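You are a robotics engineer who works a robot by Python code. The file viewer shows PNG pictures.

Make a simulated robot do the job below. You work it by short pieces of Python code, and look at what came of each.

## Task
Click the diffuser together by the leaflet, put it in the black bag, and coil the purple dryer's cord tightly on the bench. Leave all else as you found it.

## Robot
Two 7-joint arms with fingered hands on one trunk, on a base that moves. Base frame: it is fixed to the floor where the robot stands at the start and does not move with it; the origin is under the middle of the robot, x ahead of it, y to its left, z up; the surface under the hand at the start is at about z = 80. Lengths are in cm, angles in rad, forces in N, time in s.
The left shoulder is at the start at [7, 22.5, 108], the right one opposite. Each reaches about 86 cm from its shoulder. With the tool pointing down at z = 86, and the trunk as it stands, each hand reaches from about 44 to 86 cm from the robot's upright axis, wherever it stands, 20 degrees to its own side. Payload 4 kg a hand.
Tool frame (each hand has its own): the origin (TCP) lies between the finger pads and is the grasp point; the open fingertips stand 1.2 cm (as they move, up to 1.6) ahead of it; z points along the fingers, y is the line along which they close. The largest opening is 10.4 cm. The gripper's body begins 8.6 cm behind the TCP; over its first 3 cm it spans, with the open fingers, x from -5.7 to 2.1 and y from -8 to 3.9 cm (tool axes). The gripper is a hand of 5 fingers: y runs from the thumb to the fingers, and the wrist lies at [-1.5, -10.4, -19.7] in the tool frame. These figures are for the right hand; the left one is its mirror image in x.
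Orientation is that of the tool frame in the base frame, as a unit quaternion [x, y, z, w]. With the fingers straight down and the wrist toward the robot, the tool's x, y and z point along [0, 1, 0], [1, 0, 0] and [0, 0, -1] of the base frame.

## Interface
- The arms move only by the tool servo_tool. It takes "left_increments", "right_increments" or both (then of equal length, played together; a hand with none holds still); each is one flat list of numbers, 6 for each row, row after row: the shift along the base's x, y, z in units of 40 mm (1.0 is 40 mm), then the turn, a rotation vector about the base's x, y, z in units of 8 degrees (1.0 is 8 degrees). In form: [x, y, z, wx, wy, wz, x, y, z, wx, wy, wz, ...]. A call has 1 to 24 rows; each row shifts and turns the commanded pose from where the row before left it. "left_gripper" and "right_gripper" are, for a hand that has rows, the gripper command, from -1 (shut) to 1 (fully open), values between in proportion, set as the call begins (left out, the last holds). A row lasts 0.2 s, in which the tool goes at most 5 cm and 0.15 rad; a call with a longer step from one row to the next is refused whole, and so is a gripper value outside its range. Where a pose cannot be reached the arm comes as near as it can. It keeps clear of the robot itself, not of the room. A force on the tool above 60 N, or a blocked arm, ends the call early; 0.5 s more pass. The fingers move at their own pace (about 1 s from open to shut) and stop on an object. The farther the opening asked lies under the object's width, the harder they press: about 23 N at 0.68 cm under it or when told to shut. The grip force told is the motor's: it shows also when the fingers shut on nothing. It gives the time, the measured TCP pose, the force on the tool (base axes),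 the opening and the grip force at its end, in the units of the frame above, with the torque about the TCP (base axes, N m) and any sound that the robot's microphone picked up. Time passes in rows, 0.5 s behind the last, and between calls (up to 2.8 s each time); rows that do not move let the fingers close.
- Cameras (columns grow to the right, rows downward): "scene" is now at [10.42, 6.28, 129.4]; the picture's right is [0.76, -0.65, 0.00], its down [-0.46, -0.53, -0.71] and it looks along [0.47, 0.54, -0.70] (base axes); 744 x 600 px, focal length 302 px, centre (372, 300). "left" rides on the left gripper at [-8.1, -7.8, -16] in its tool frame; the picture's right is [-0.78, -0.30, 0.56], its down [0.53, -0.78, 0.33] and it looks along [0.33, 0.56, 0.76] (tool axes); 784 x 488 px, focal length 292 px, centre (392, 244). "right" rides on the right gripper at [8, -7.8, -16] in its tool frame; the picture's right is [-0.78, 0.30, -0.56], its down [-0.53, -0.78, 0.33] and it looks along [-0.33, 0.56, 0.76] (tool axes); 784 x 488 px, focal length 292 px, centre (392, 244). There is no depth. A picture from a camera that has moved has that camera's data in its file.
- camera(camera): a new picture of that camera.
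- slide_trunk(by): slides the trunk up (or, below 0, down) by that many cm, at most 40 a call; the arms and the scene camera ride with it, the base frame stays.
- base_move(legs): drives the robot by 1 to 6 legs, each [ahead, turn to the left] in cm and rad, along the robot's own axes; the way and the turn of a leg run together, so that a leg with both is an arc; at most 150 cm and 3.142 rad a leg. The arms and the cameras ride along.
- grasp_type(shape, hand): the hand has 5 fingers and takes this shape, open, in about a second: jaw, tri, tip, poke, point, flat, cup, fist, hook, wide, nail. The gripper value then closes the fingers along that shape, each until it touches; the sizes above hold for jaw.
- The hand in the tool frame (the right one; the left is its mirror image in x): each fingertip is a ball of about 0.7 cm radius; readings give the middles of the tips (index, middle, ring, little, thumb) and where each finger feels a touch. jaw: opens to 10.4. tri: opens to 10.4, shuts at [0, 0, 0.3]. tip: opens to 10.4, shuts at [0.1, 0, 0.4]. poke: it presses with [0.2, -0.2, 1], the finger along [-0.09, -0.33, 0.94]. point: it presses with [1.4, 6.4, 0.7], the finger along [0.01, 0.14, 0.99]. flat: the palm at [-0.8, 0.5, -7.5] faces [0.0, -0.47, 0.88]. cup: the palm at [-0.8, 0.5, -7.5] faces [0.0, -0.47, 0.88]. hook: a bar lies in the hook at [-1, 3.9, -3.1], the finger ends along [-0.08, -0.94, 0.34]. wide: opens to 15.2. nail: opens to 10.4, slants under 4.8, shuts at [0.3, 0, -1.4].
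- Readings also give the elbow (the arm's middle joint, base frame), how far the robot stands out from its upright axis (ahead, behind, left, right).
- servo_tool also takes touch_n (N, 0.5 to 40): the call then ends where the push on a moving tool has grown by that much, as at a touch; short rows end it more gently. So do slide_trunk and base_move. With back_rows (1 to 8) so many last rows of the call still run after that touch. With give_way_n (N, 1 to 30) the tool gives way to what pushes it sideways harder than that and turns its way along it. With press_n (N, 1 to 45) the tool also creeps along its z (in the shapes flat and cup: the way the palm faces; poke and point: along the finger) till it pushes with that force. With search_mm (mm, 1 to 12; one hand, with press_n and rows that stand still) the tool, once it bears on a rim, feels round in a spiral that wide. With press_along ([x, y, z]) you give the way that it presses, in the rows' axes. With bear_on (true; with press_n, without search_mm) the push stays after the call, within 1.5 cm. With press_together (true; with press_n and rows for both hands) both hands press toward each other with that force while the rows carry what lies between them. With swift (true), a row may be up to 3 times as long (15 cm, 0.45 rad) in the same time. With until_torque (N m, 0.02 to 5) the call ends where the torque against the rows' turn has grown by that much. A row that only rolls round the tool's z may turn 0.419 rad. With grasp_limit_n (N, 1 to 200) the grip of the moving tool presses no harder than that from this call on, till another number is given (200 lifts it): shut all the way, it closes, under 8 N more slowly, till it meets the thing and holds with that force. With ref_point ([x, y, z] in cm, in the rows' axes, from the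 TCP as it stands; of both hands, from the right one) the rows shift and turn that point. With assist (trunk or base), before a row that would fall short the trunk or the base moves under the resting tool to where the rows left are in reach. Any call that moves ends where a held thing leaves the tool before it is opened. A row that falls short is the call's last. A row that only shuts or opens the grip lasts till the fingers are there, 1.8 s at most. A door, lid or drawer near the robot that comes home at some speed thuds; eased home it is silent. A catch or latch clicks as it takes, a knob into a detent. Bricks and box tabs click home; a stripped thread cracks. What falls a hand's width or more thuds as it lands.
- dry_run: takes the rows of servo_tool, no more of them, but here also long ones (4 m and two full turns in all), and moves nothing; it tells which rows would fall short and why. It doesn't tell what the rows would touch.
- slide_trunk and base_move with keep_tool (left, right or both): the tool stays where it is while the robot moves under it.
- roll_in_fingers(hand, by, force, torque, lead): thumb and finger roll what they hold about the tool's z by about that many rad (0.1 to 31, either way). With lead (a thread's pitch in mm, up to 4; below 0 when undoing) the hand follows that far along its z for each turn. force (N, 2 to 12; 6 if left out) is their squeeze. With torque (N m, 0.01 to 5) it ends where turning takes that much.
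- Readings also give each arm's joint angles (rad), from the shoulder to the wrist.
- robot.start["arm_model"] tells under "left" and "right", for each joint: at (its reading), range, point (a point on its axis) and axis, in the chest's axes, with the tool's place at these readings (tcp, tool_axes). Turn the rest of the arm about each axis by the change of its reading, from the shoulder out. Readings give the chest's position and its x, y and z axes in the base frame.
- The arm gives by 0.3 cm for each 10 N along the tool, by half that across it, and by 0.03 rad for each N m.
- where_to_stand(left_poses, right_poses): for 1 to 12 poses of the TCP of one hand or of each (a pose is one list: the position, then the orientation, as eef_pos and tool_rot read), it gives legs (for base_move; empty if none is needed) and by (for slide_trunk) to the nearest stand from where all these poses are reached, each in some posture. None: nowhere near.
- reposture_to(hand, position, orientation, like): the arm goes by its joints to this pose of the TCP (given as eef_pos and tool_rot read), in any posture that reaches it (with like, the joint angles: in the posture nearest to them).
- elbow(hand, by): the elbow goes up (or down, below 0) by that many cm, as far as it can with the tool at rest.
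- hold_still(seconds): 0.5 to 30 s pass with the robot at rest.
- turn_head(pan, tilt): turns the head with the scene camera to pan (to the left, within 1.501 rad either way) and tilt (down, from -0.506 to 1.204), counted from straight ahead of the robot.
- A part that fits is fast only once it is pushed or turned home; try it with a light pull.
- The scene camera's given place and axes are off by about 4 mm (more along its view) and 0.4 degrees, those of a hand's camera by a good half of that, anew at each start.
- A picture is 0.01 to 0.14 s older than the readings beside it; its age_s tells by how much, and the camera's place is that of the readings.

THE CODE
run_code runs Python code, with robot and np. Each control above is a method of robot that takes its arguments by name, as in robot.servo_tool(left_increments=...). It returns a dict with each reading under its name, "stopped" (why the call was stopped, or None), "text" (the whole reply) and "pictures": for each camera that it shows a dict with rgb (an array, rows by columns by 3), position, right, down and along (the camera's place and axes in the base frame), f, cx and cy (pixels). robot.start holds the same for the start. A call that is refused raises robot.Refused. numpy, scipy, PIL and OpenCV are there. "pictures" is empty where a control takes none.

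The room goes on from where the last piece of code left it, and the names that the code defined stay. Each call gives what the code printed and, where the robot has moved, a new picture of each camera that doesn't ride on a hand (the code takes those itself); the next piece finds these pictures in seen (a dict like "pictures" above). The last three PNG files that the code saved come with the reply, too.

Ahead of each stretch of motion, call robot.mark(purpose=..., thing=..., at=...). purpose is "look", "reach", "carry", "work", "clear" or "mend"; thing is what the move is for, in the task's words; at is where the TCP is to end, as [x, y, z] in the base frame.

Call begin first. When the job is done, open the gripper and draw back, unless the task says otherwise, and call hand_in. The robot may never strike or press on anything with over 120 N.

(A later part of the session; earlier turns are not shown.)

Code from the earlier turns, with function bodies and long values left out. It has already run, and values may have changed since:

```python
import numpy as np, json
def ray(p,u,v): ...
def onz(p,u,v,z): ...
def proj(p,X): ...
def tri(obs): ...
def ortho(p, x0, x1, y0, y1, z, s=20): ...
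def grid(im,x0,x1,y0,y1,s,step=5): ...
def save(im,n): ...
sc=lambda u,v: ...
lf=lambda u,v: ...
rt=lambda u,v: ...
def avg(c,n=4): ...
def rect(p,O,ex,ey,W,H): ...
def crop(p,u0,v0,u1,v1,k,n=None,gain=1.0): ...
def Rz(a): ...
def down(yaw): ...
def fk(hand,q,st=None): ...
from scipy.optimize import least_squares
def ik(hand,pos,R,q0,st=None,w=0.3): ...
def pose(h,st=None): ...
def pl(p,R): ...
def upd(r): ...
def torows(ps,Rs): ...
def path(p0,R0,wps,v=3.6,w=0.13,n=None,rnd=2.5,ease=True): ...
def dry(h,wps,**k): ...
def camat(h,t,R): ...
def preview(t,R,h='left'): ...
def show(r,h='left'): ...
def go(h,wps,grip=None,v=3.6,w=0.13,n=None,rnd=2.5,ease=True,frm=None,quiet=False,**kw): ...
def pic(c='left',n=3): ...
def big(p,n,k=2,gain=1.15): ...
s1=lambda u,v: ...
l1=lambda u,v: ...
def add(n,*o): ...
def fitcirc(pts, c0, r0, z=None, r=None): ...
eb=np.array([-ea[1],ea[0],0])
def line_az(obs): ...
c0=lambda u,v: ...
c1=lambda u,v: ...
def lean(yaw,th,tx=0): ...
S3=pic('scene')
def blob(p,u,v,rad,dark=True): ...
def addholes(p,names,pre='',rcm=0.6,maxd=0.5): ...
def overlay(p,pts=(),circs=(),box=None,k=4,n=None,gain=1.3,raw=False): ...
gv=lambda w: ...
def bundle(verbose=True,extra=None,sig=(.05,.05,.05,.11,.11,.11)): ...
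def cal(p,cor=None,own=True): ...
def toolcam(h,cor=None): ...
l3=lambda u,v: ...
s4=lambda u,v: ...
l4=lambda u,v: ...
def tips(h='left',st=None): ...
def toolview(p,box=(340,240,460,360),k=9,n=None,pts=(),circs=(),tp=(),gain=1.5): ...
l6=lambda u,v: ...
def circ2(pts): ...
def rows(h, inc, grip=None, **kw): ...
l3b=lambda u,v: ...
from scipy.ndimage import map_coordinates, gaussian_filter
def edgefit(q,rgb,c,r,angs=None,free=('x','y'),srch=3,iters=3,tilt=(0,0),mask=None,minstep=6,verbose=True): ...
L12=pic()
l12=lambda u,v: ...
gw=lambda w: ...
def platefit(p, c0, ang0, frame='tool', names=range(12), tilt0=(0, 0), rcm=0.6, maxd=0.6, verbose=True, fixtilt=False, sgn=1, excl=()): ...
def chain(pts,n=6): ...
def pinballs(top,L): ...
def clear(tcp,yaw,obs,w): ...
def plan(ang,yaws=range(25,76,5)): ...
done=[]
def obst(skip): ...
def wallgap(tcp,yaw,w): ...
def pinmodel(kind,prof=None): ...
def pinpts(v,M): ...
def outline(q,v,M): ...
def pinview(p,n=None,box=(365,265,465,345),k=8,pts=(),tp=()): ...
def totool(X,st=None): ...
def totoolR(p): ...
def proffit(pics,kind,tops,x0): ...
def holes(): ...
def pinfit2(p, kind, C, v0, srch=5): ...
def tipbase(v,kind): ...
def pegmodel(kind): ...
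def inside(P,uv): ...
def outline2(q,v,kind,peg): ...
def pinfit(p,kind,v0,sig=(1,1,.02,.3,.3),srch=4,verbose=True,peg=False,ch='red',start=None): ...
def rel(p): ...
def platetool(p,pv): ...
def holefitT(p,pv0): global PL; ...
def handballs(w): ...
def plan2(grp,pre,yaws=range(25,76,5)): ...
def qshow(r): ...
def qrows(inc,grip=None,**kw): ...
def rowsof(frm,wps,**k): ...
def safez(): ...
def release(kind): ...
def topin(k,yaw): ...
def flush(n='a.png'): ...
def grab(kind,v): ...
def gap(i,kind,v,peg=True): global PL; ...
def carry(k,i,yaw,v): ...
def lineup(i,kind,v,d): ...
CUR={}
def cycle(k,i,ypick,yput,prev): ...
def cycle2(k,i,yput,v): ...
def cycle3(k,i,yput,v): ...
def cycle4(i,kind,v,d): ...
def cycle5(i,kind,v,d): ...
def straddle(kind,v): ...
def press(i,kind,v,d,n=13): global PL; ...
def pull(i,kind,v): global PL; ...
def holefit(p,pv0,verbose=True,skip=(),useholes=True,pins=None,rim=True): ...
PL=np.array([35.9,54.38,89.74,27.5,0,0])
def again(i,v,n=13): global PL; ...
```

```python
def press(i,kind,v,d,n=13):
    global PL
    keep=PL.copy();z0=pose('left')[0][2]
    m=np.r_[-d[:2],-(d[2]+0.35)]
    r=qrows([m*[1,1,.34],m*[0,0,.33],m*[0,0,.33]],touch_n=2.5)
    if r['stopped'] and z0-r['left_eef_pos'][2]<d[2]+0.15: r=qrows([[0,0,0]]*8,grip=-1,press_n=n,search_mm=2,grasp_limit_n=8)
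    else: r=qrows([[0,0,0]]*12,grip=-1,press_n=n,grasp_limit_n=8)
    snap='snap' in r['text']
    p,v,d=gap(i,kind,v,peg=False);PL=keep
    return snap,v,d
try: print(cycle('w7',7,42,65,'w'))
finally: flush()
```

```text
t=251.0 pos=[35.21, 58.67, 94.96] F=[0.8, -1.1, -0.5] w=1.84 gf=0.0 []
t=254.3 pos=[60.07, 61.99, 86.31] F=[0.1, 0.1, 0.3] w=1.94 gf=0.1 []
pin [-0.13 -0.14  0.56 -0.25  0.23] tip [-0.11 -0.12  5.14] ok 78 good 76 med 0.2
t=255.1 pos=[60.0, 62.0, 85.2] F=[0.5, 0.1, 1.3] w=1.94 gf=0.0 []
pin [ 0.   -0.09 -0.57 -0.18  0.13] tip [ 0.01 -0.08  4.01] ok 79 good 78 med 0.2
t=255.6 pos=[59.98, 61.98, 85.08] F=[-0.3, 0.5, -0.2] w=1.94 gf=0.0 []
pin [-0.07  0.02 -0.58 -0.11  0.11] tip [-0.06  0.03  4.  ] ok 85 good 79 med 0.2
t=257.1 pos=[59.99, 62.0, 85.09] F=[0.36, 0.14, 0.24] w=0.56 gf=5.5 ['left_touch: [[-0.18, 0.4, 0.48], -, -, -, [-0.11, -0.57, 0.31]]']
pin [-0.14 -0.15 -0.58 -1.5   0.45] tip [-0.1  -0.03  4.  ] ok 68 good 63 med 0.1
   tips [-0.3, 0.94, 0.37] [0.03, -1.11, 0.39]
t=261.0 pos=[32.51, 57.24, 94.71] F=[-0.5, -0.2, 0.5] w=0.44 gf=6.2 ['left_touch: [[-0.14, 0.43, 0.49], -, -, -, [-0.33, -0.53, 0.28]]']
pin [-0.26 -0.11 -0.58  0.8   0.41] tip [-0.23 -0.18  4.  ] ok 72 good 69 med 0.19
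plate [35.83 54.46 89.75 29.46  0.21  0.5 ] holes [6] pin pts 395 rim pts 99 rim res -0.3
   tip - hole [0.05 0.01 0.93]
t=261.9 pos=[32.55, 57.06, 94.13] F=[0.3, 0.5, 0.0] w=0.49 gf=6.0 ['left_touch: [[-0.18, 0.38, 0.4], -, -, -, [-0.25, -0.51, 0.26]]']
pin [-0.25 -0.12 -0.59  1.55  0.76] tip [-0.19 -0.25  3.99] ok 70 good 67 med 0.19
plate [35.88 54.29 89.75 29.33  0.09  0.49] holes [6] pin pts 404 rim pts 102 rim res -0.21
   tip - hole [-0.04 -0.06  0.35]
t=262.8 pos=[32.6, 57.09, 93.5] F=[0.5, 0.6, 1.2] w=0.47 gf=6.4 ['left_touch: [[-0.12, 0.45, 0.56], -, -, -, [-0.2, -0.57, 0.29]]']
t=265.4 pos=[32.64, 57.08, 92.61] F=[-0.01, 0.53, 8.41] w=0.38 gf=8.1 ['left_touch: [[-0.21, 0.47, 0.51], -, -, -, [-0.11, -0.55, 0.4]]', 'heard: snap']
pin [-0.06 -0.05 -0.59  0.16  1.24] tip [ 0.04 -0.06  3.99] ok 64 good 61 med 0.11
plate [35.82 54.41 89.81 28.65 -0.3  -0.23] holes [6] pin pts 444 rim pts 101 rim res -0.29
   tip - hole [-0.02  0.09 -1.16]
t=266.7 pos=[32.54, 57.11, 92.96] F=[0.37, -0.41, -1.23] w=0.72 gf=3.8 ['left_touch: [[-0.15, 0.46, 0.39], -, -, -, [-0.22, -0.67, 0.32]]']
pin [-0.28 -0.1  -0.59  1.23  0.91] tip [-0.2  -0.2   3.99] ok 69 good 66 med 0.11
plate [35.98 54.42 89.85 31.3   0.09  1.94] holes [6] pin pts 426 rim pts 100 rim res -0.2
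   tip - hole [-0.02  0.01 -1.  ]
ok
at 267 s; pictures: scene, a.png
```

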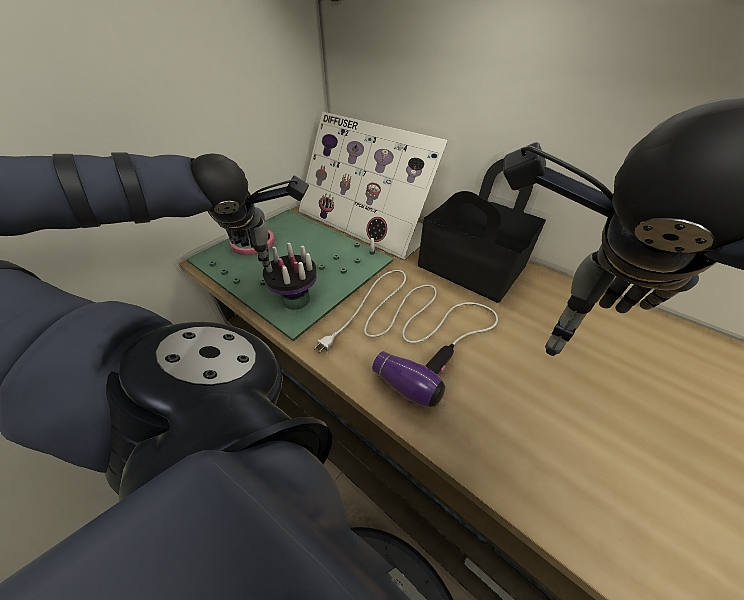

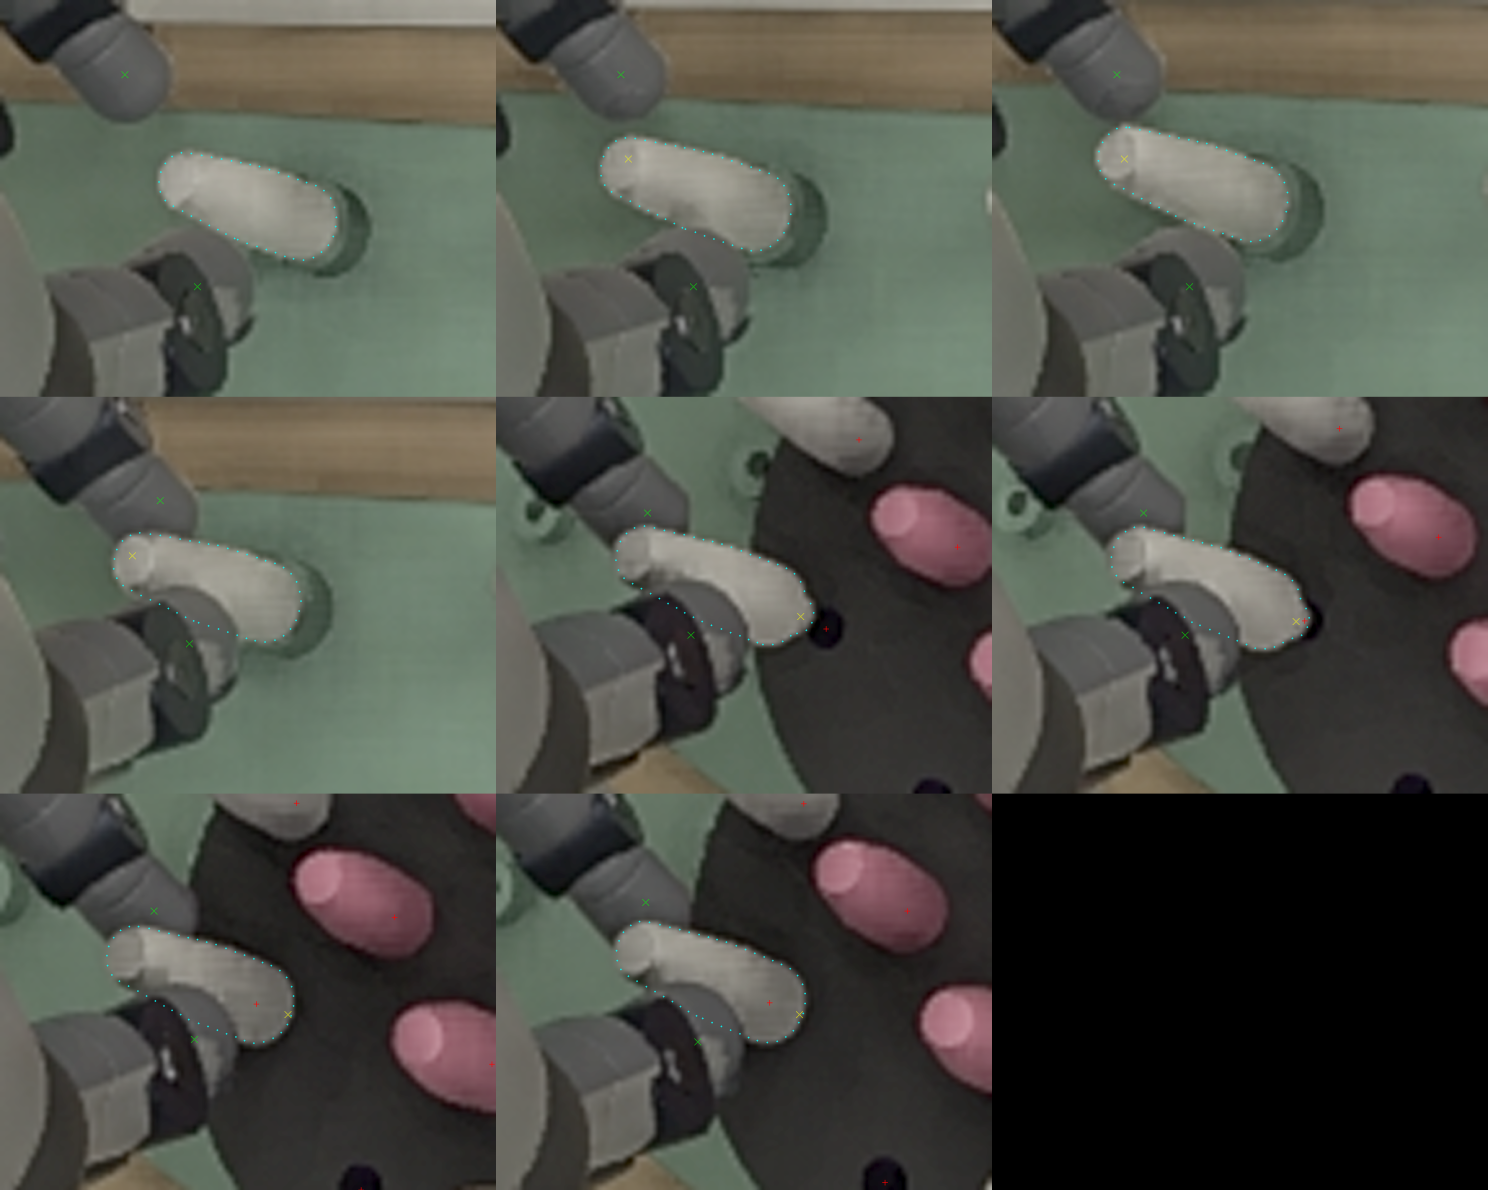

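```python
PL[3]=30.5
try: print(cycle('w8',6,35,32,'w'))
finally: flush()
```

```text
t=268.0 pos=[32.62, 57.0, 95.1] F=[-0.7, -0.9, -0.4] w=1.95 gf=0.1 []
t=271.5 pos=[60.62, 56.71, 86.3] F=[0.5, 0.3, 0.2] w=1.97 gf=0.0 []
pin [-0.33  0.09  0.55  0.15 -0.43] tip [-0.36  0.08  5.13] ok 92 good 91 med 0.1
t=272.4 pos=[61.03, 56.51, 85.07] F=[0.6, 0.0, 0.7] w=1.97 gf=0.1 []
pin [-0.05 -0.05 -0.62  0.15 -0.5 ] tip [-0.09 -0.06  3.96] ok 85 good 84 med 0.2
t=273.9 pos=[61.05, 56.5, 85.11] F=[0.07, 0.06, 0.06] w=0.39 gf=5.7 ['left_touch: [[-0.04, 0.39, 0.52], -, -, -, [-0.04, -0.45, 0.35]]']
pin [-0.06 -0.16 -0.62 -0.25 -0.33] tip [-0.09 -0.14  3.96] ok 69 good 66 med 0.11
   tips [-0.13, 0.88, 0.41] [0.0, -1.12, 0.33]
t=277.8 pos=[32.0, 53.9, 94.75] F=[-0.2, 0.5, -0.2] w=0.38 gf=6.2 ['left_touch: [[-0.02, 0.39, 0.52], -, -, -, [-0.04, -0.51, 0.27]]']
pin [-0.1  -0.13 -0.63  1.99  0.51] tip [-0.05 -0.29  3.95] ok 73 good 67 med 0.11
plate [35.79 54.38 89.9  31.31  0.29  0.32] holes [] pin pts 317 rim pts 70 rim res -0.3
   tip - hole [ 0.06 -0.08  0.89]
t=278.7 pos=[31.87, 54.09, 94.2] F=[0.0, 0.6, 0.9] w=0.38 gf=5.9 ['left_touch: [[-0.1, 0.37, 0.45], -, -, -, [-0.12, -0.47, 0.34]]']
pin [-0.09 -0.13 -0.64  1.94  0.47] tip [-0.06 -0.29  3.94] ok 71 good 67 med 0.11
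plate [35.74 54.38 89.79 31.33  0.23  0.42] holes [] pin pts 322 rim pts 72 rim res -0.3
   tip - hole [-0.03  0.11  0.45]
t=280.2 pos=[32.04, 54.05, 93.31] F=[0.0, 0.3, 0.4] w=0.38 gf=5.7 ['left_touch: [[-0.04, 0.38, 0.5], -, -, -, [-0.12, -0.47, 0.35]]', "stopped in row 3 (left hand): the force on the tool changed by as much as was asked; the commanded pose now lies on the row's line, as far along as the tool got"]
t=282.8 pos=[31.88, 53.99, 92.59] F=[-0.25, -0.14, 8.54] w=0.34 gf=7.5 ['left_touch: [[-0.02, 0.4, 0.35], -, -, -, [0.02, -0.49, 0.36]]', 'heard: snap']
pin [ 0.03 -0.01 -0.64  4.39  0.34] tip [ 0.05 -0.36  3.93] ok 71 good 65 med 0.11
plate [35.64 54.34 89.83 29.91  0.48 -0.85] holes [] pin pts 333 rim pts 67 rim res -0.31
   tip - hole [ 0.01  0.02 -1.11]
t=284.1 pos=[31.91, 54.18, 92.97] F=[0.51, -0.29, -1.86] w=0.26 gf=7.9 ['left_touch: [[-0.05, 0.42, 0.53], -, -, -, [-0.03, -0.47, 0.29]]']
pin [-0.08 -0.16 -0.64  1.4  -0.36] tip [-0.11 -0.27  3.94] ok 71 good 69 med 0.1
plate [35.83 54.56 89.84 30.43 -0.27  0.97] holes [] pin pts 337 rim pts 72 rim res -0.32
   tip - hole [-0.02 -0.09 -0.87]
ok
at 284 s; pictures: scene, a.png
```

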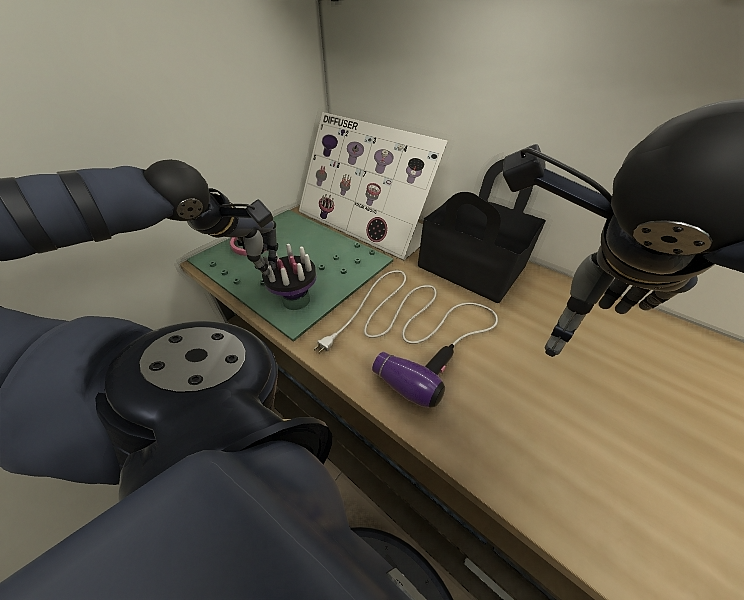

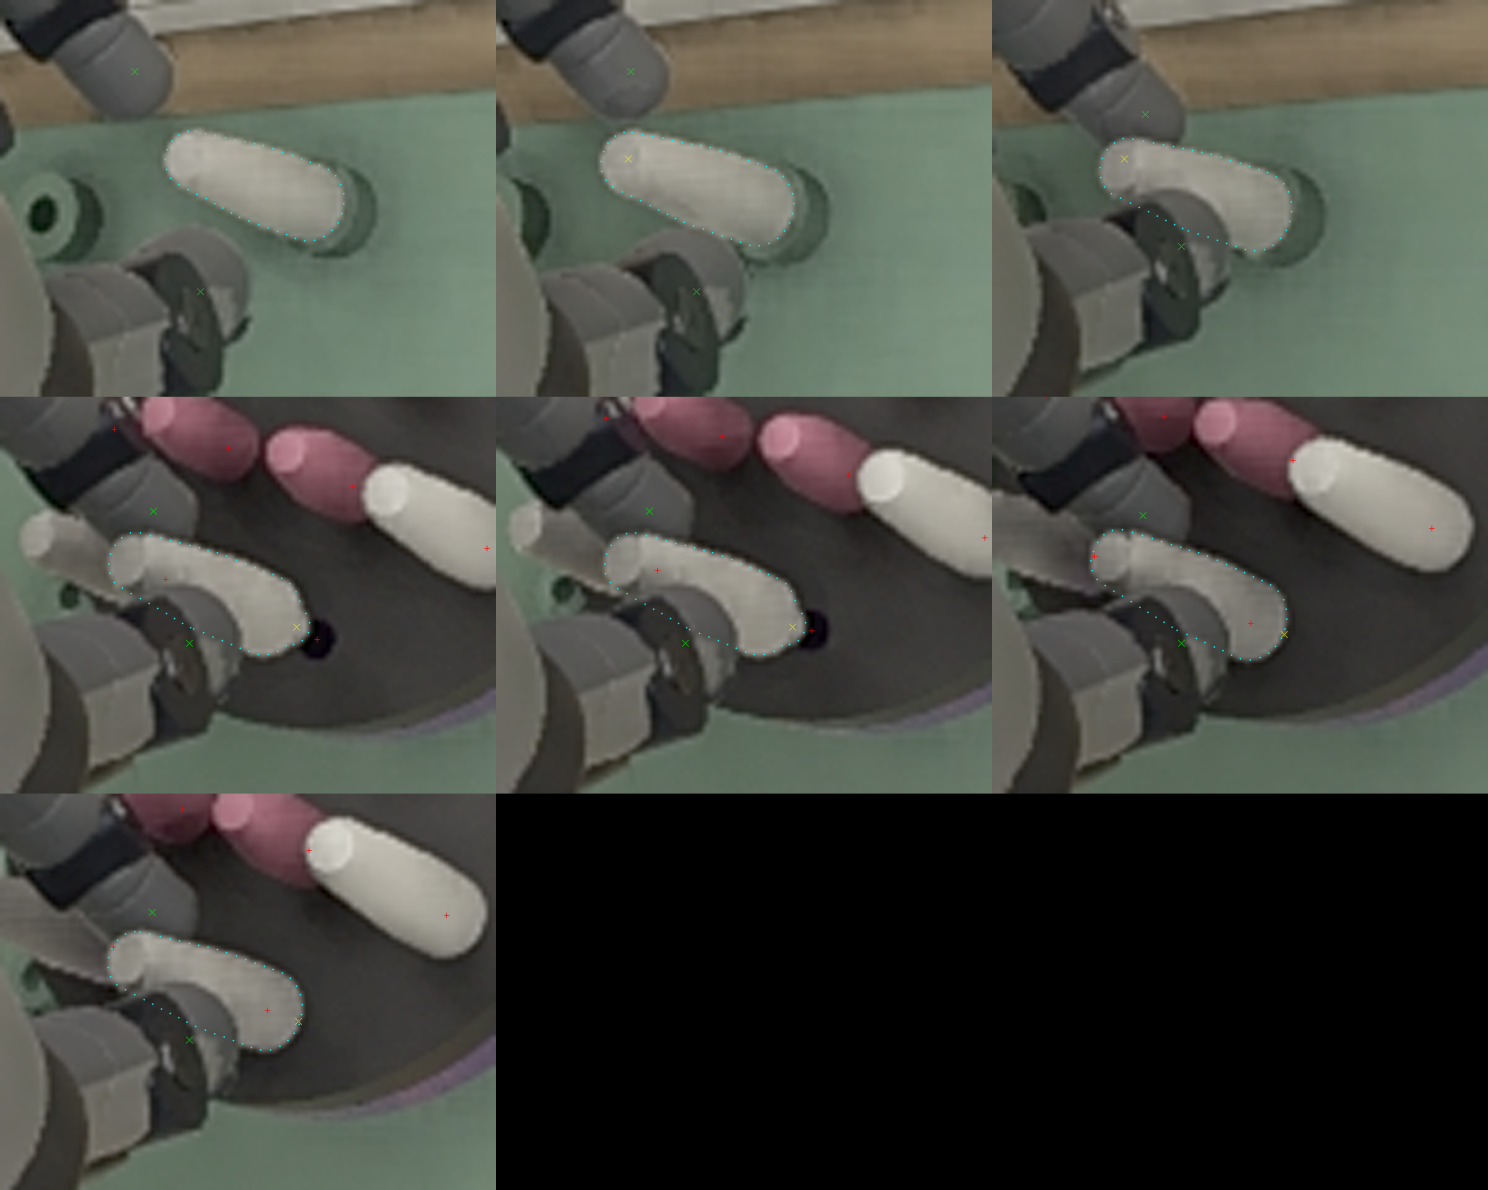

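```python
release('w')
RC=np.array([38.75,82.25,82.6]);R=down(18)
T=np.r_[RC[:2]-R.apply([0.6,0,0])[:2],88.5]
robot.mark(purpose='reach',thing='diffuser ring (step 7)',at=list(T))
t,R0_=pose('left')
r=qrows(rowsof((t,R0_),[(t+[0,1,2],None),(t+[2.5,12,1.5],None),(T+[0,-1,2.5],None),(T,R)],v=3.2,rnd=4))
r=upd(robot.grasp_type(shape='wide',hand='left'));qshow(r)
Lr=pic();big(Lr,'a.png',gain=1.3)
Sr=pic('scene');crop(Sr,220,220,340,320,10,'b.png',1.4);
```

```text
t=285.4 pos=[32.07, 54.04, 95.13] F=[0.0, 0.2, 0.7] w=1.5 gf=0.0 []
t=288.4 pos=[38.75, 81.64, 88.63] F=[-0.2, 0.7, -0.7] w=1.83 gf=0.0 []
t=289.3 pos=[38.74, 81.65, 88.64] F=[0.2, -0.8, 0.2] w=14.67 gf=0.0 []
at 289 s; pictures: scene, a.png, b.png
```

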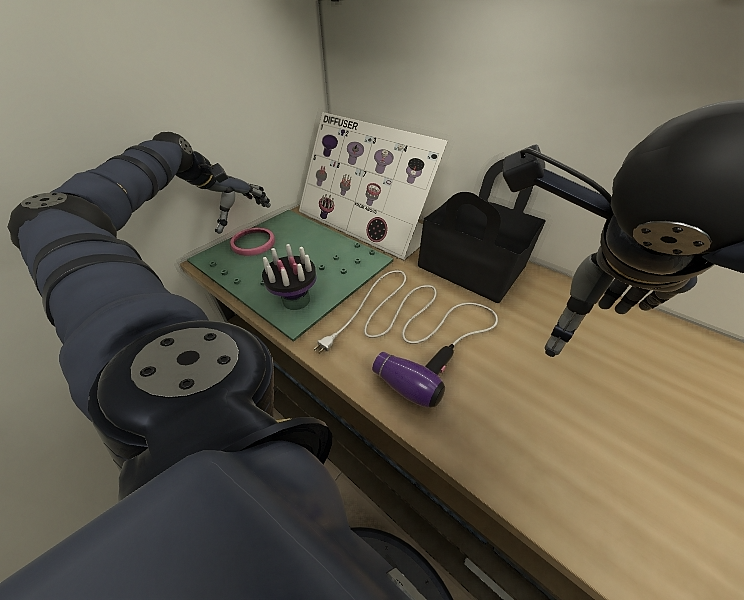

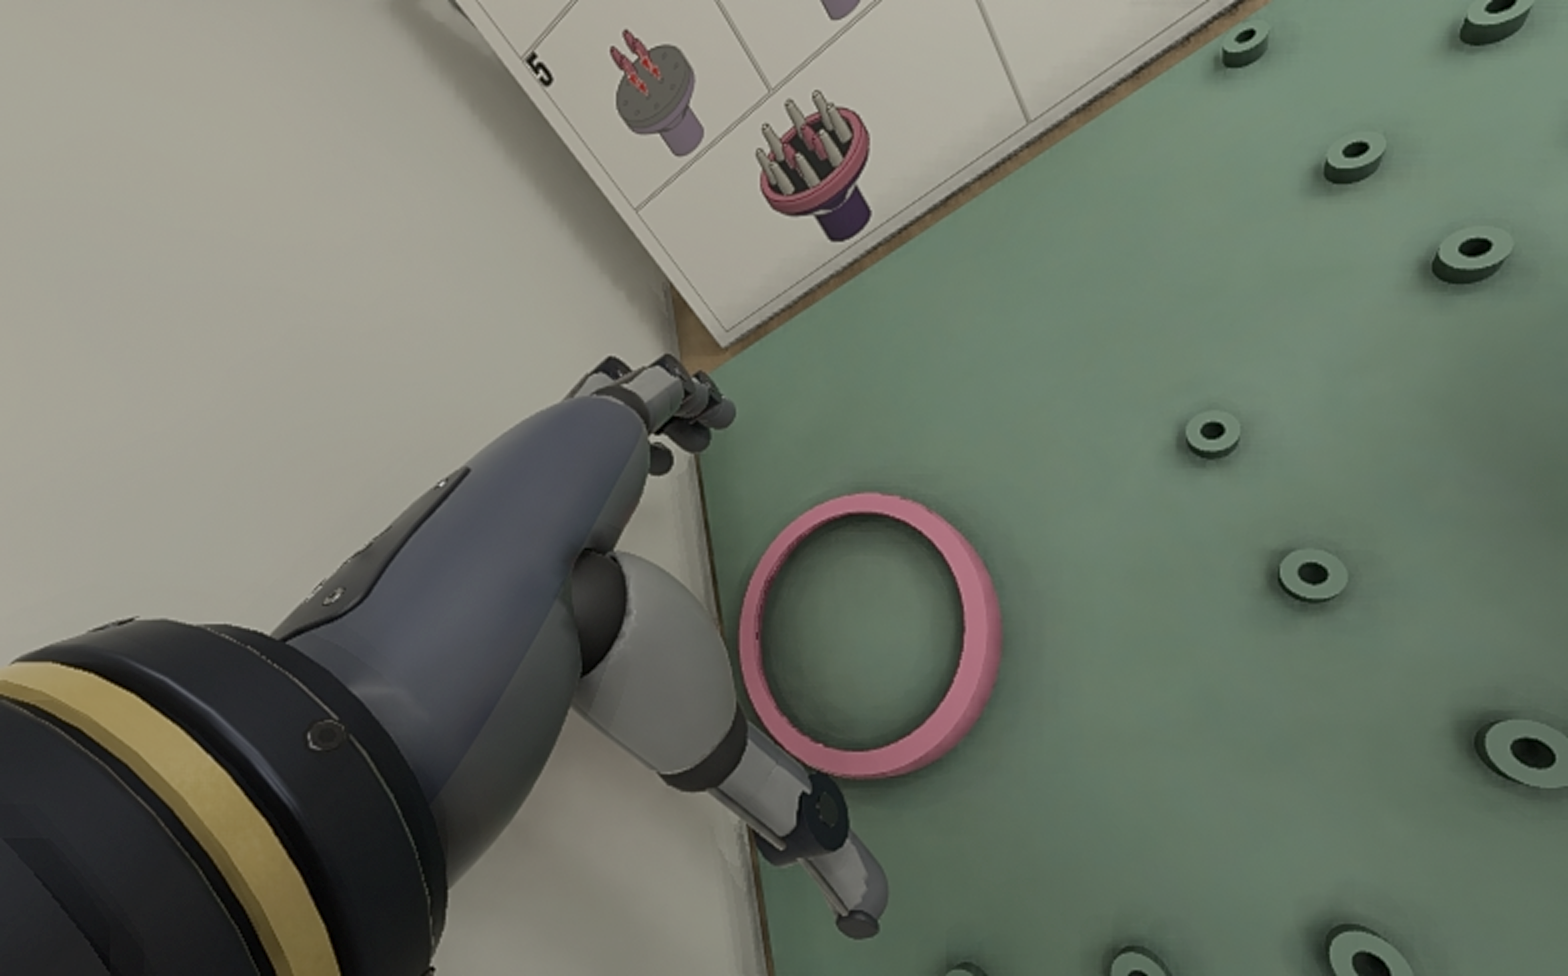

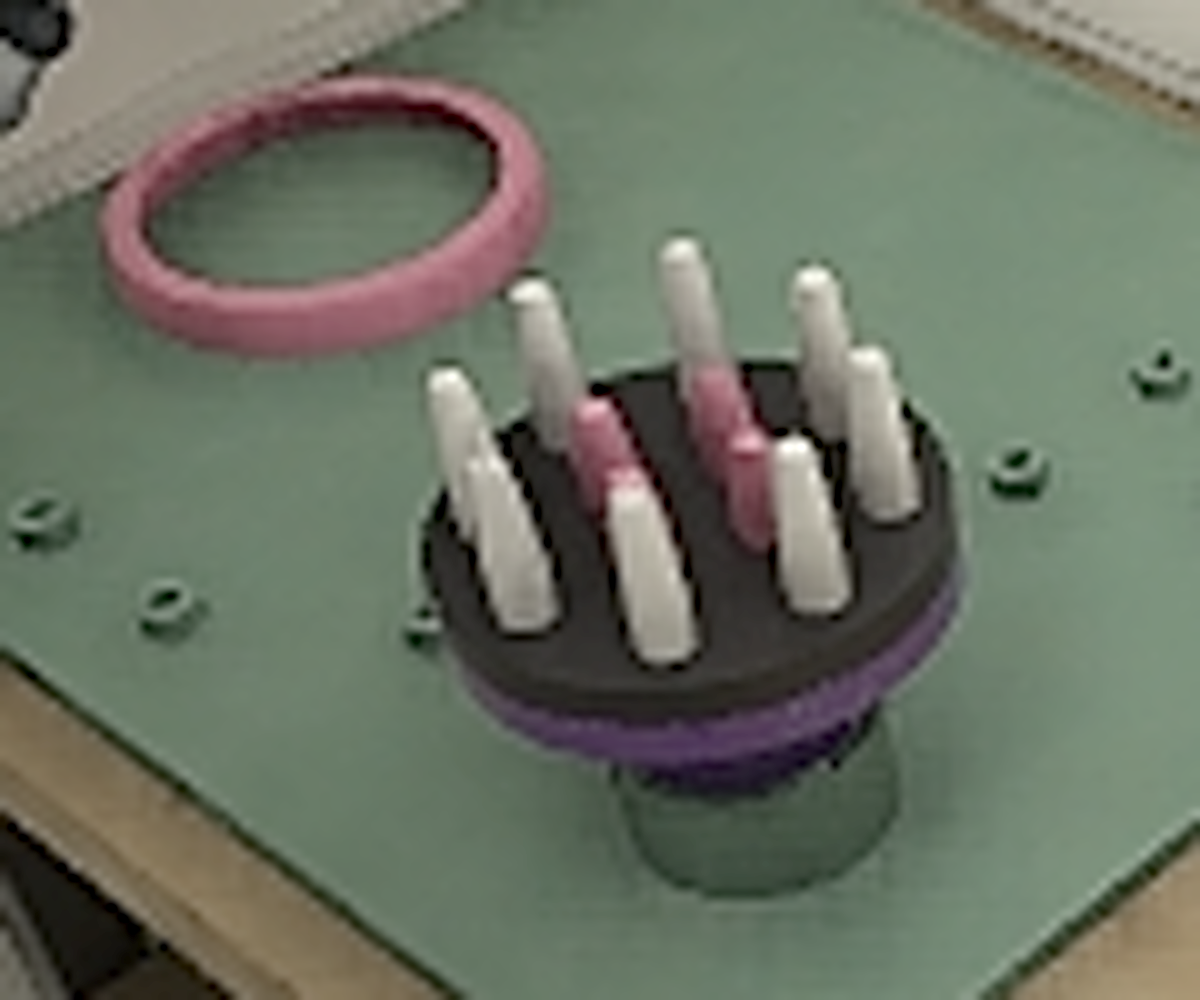

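```python
for z in (82.3,82.6,82.9):
    x=edgefit(rel(Lr),Lr['rgb'],(38.7,82.2,z),4.95,angs=np.r_[-200:30:4],free=('x','y','r'),srch=4)
    x2=edgefit(rel(L12),L12['rgb'],(x['x'],x['y'],z),x['r'],angs=np.r_[140:210:3],free=('r',),srch=3)
    x3=edgefit(cal(S3),S3['rgb'],(38.7,82.2,z),x['r'],angs=np.r_[130:350:4],free=('x','y'),srch=2)
overlay(dict(rel(Lr),cam='left'),[],[(38.7,82.2,82.6,4.95),(38.7,82.2,82.6,5.75),(38.7,82.2,81.0,6.05)],(350,230,520,410),7,'a.png',raw=True);
```

```text
{'x': 39.007, 'y': 82.799, 'z': 82.3, 'r': 5.053, 'tx': 0.0, 'ty': 0.0} n 58 inl 57 med 0.03
{'x': 39.007, 'y': 82.799, 'z': 82.3, 'r': 5.148, 'tx': 0.0, 'ty': 0.0} n 24 inl 14 med 0.29
{'x': 39.033, 'y': 83.132, 'z': 82.3, 'r': 5.053, 'tx': 0.0, 'ty': 0.0} n 55 inl 55 med 0.02
{'x': 38.937, 'y': 82.643, 'z': 82.6, 'r': 4.985, 'tx': 0.0, 'ty': 0.0} n 58 inl 57 med 0.04
{'x': 38.937, 'y': 82.643, 'z': 82.6, 'r': 5.07, 'tx': 0.0, 'ty': 0.0} n 24 inl 22 med 0.05
{'x': 38.866, 'y': 82.598, 'z': 82.6, 'r': 4.985, 'tx': 0.0, 'ty': 0.0} n 55 inl 55 med 0.02
{'x': 38.867, 'y': 82.497, 'z': 82.9, 'r': 4.921, 'tx': 0.0, 'ty': 0.0} n 58 inl 57 med 0.06
{'x': 38.867, 'y': 82.497, 'z': 82.9, 'r': 4.946, 'tx': 0.0, 'ty': 0.0} n 24 inl 14 med 0.39
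{'x': 38.696, 'y': 82.103, 'z': 82.9, 'r': 4.921, 'tx': 0.0, 'ty': 0.0} n 55 inl 55 med 0.01
at 289 s; pictures: a.png
```

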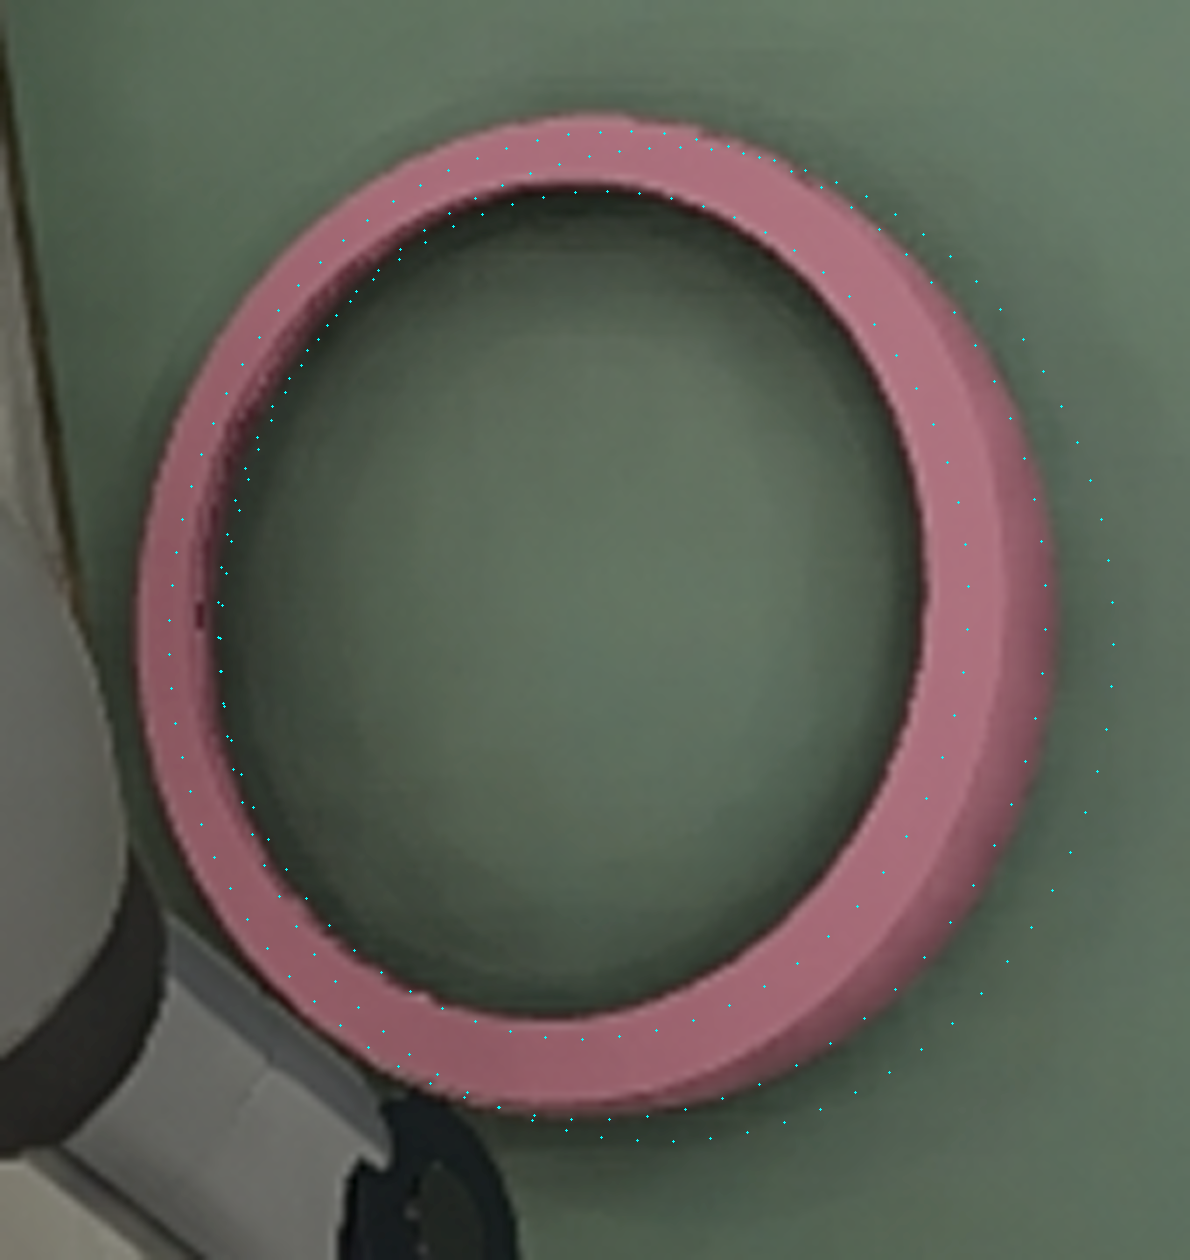

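```python
x=edgefit(rel(Lr),Lr['rgb'],(38.93,82.64,82.6),4.99,angs=np.r_[-200:30:4],free=('x','y'),srch=2)
t,R0_=pose('left');R=down(18)
G=np.array([x['x'],x['y'],81.97])-R.apply([0.5,-0.05,0]);print(G,'wall gap',82.9-(G+R.apply([5.4,7.3,0]))@eb)
robot.mark(purpose='reach',thing='diffuser ring (step 7)',at=list(G))
r=qrows(rowsof((t,R0_),[(G+[0,0,2],R),(G,R)],v=1.5),grip=gw(13.4));print(r['left_fingertips'])
Lr2=pic();xr=edgefit(toolcam('left'),Lr2['rgb'],(0.5,-.05,-.63),4.99,angs=np.r_[90:260:4],free=('x','y','z'),srch=4)
toolview(Lr2,(280,160,560,450),4,'a.png');
```

```text
{'x': 38.94, 'y': 82.65, 'z': 82.6, 'r': 4.99, 'tx': 0.0, 'ty': 0.0} n 58 inl 57 med 0.02
[39.14 82.19 81.97] wall gap 2.3926773355896103
t=291.2 pos=[39.1, 82.21, 82.0] F=[0.9, 0.0, -0.3] w=13.39 gf=0.0 []
[[-0.59, 6.99, -0.56], [1.15, 7.31, -0.59], [2.75, 7.56, -0.98], [4.42, 7.07, -3.01], [-0.01, -6.95, -0.46]]
{'x': 0.439, 'y': -0.141, 'z': -0.719, 'r': 4.99, 'tx': 0.0, 'ty': 0.0} n 41 inl 41 med 0.02
at 291 s; pictures: scene, a.png
```

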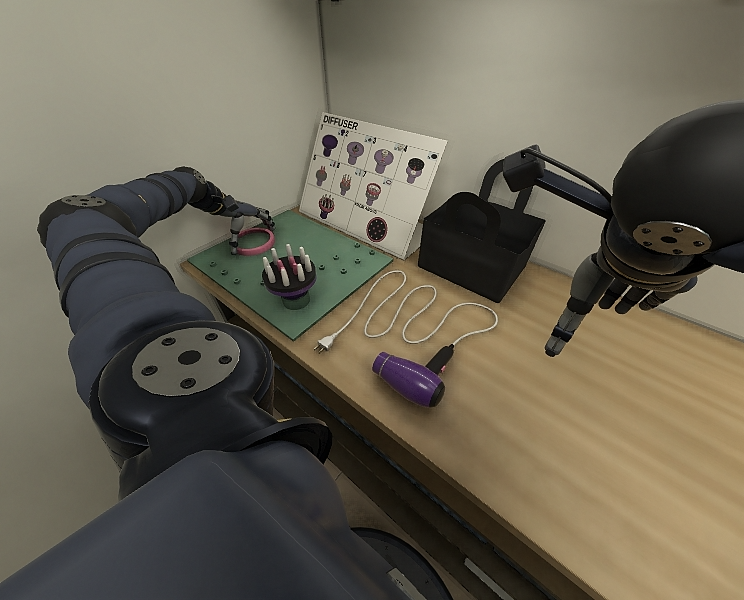

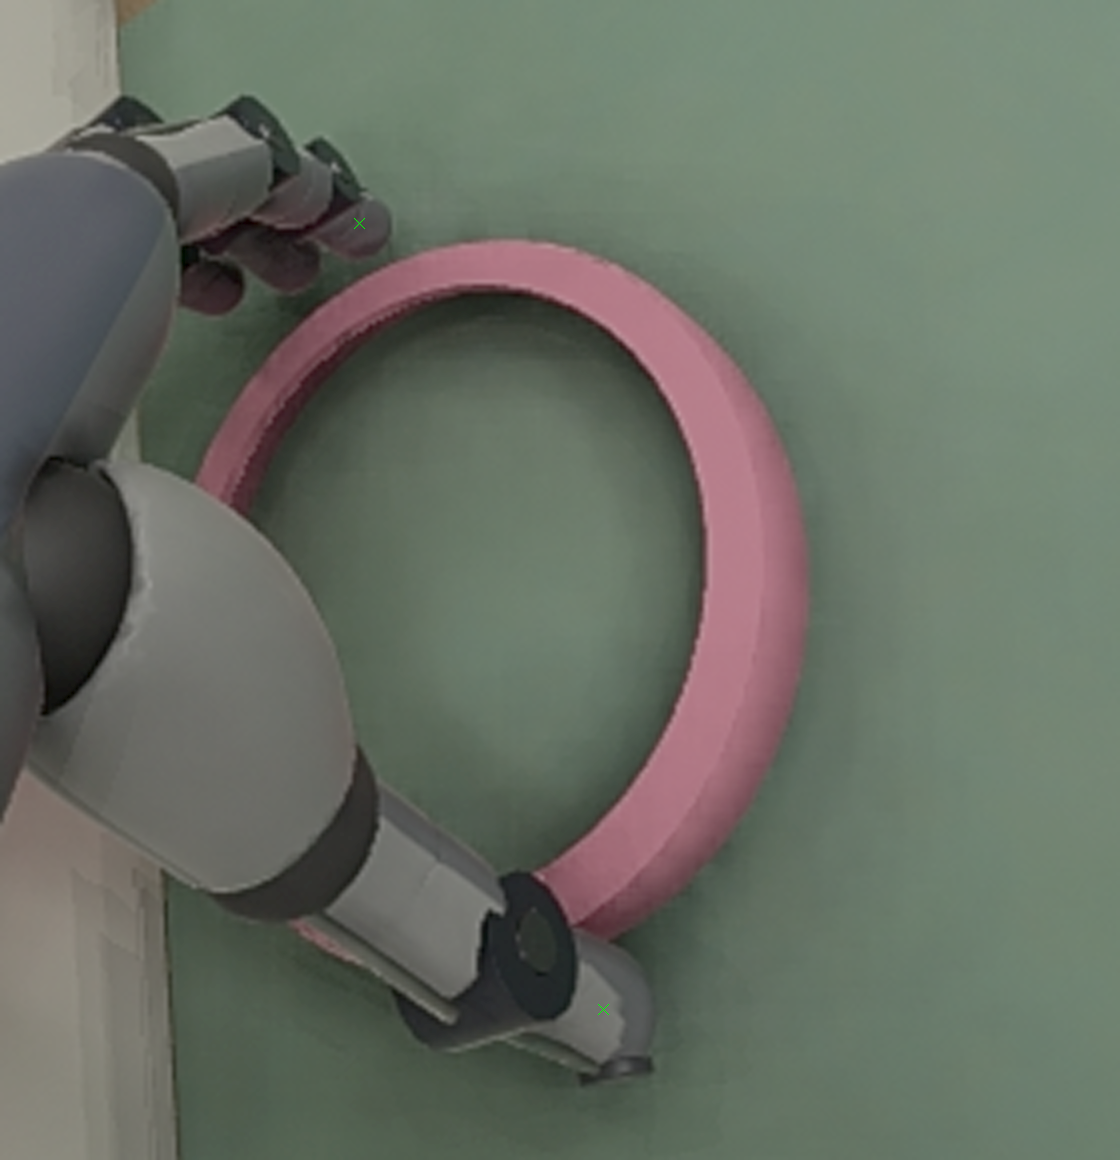

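```python
r=qrows([[0,0,-0.1]]+[[0,0,0]]*4,grip=-1,grasp_limit_n=16);print(r['left_fingertips'])
Lr3=pic();xr=edgefit(toolcam('left'),Lr3['rgb'],(0.45,-.15,-.7),4.99,angs=np.r_[90:250:3],free=('x','y','z','tx','ty'),srch=4)
a=toolview(Lr3,(280,160,560,450),2.7)
if 10.8<r['left_gripper_width']<12.2:
    robot.mark(purpose='carry',thing='diffuser ring (step 7)',at=[36.2,54,96])
    r=qrows([[0,0,0.5],[0,-.1,1.0],[0,-.3,1.2]])
    Lr4=pic();xr=edgefit(toolcam('left'),Lr4['rgb'],(xr['x'],xr['y'],xr['z']),4.99,angs=np.r_[90:250:3],free=('x','y','z','tx','ty'),srch=4,iters=4)
    a=np.hstack([a,toolview(Lr4,(280,160,560,450),2.7)])
save(a,'a.png')
```

```text
t=292.7 pos=[39.08, 82.18, 82.05] F=[0.24, 0.07, 1.53] w=10.94 gf=15.8 ['left_touch: [[-0.59, 5.55, -0.19], [1.01, 5.67, 0.27], [2.62, 5.44, 0.01], -, [-0.09, -6.0, -0.15]]']
[[-0.59, 6.34, 0.13], [1.03, 6.27, 0.25], [2.85, 5.92, -0.08], [4.29, 5.33, -1.77], [-0.05, -6.43, -0.1]]
{'x': 0.614, 'y': 0.046, 'z': 0.171, 'r': 4.99, 'tx': -0.943, 'ty': -3.761} n 54 inl 46 med 0.13
t=293.7 pos=[39.05, 81.67, 84.57] F=[0.0, -0.2, -0.7] w=10.68 gf=15.9 ['left_touch: [[-0.61, 5.73, -0.08], [1.11, 5.82, 0.2], [2.57, 5.44, 0.06], -, [0.03, -6.01, 0.1]]']
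{'x': 0.639, 'y': 0.194, 'z': 0.471, 'r': 4.99, 'tx': -2.772, 'ty': -1.319} n 53 inl 47 med 0.05
at 294 s; pictures: scene, a.png
```

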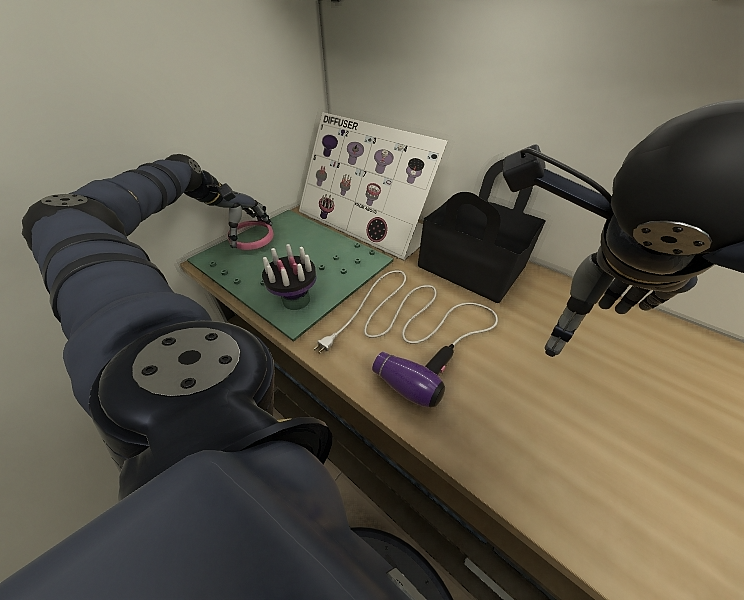

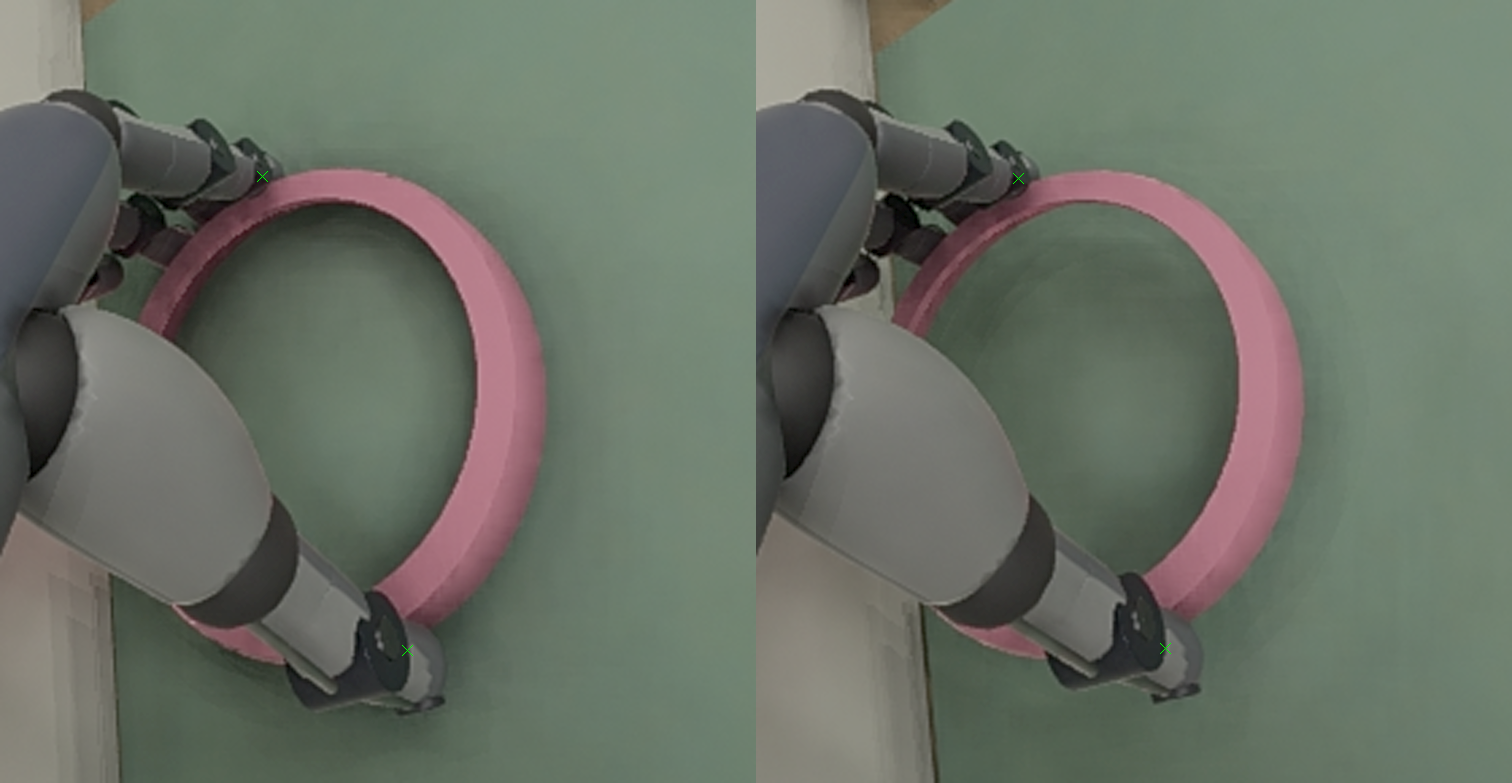

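```python
def pinkimg(p):
    rgb=p['rgb'].astype(float);return gaussian_filter((rgb[...,0]-rgb[...,1])/(rgb.mean(2)+40)*150,.6)
def ringedges(p,v,M,sg,srch):
    q=toolcam('left');uv=proj(q,pinpts(v,M));uv2=proj(q,pinpts(v,Rz(.5).apply(M)));tg=uv2-uv;tg/=np.linalg.norm(tg,axis=1)[:,None]
    nn=np.stack([tg[:,1],-tg[:,0]],1);nn*=np.sign(((uv-proj(q,v[:3]))*nn).sum(1))[:,None]
    s=np.arange(-srch,srch+.01,.1);S=uv[:,None]+s[None,:,None]*nn[:,None]-.5
    g=np.gradient(map_coordinates(pinkimg(p),[S[...,1],S[...,0]],order=3),.1,axis=1)*sg[:,None];j=g.argmax(1)
    return uv+s[j][:,None]*nn,nn,(j>0)&(j<len(s)-1)&(g.max(1)>8)
v2=np.array([0.46,-0.11,-0.65,0,0]);q=toolcam('left')
ai=np.radians(np.r_[52:250:2]);ao=np.radians(np.r_[52:84:2,106:252:2])
zi=np.where(np.degrees(ai)<120,.4,0);zo=np.where(np.degrees(ao)>135,1.0,0)
RM=np.vstack([np.stack([5.0*np.cos(ai),5.0*np.sin(ai),zi],1),np.stack([5.9*np.cos(ao),5.9*np.sin(ao),zo],1)]);RS=np.r_[np.ones(len(ai)),-np.ones(len(ao))]
E,nn,ok=ringedges(Lr2,v2,RM,RS,5)
RM=np.array([onz(q,*e,v2[2]+m[2])-v2[:3] for e,m in zip(E,RM)])[ok];RS=RS[ok];print(ok.sum(),np.hypot(RM[:,0],RM[:,1])[::8])
def ringfit(p,v0,verbose=True):
    v=np.array(v0,float);srch=4
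    for it in range(5):
        E,nn,ok=ringedges(p,v,RM,RS,srch)
        sol=least_squares(lambda w:np.r_[((proj(toolcam('left'),pinpts(w,RM))-E)*nn).sum(1)[ok],(w[2]-v0[2])/.2],v,loss='cauchy',f_scale=.6);v=sol.x;srch=max(2,srch*.7)
    if verbose: print('ring',v,ok.sum(),np.median(np.abs(sol.fun)).round(2))
    return v
ringfit(Lr3,v2);vr=ringfit(Lr4,v2)
```

```text
188 [4.57 4.68 4.75 4.92 5.08 4.88 4.9  4.91 4.91 4.93 4.92 4.94 4.93 5.93 5.95 5.88 5.88 6.09 5.99 6.06 6.1  6.13 6.13 6.11]
ring [ 0.54 -0.19 -0.52  0.37 -0.02] 188 0.1
ring [ 0.54 -0.04 -0.29 -0.7   3.86] 188 0.3
at 294 s; pictures: none, as the robot has not moved
```

```python
t,R0_=pose('left')
r=qrows(rowsof((t,R0_),[((38.0,72.0,88.0),down(24))],v=2.4))
Lr5=pic();vr=ringfit(Lr5,vr);print(r['left_fingertips'])
```

```text
t=294.5 pos=[39.28, 81.4, 84.51] F=[-0.4, -0.3, 0.8] w=7.31 gf=0.1 ['stopped in row 2 (left hand): the held thing left the tool; the commanded pose is now the measured one']
ring [ 1.52 -0.54  2.12 -0.19 -0.47] 162 0.17
[[-0.63, 4.29, 0.42], [1.07, 4.13, 0.38], [2.65, 4.99, 0.01], [4.4, 4.38, -1.3], [-0.02, -4.43, 0.29]]
at 295 s; pictures: scene
```

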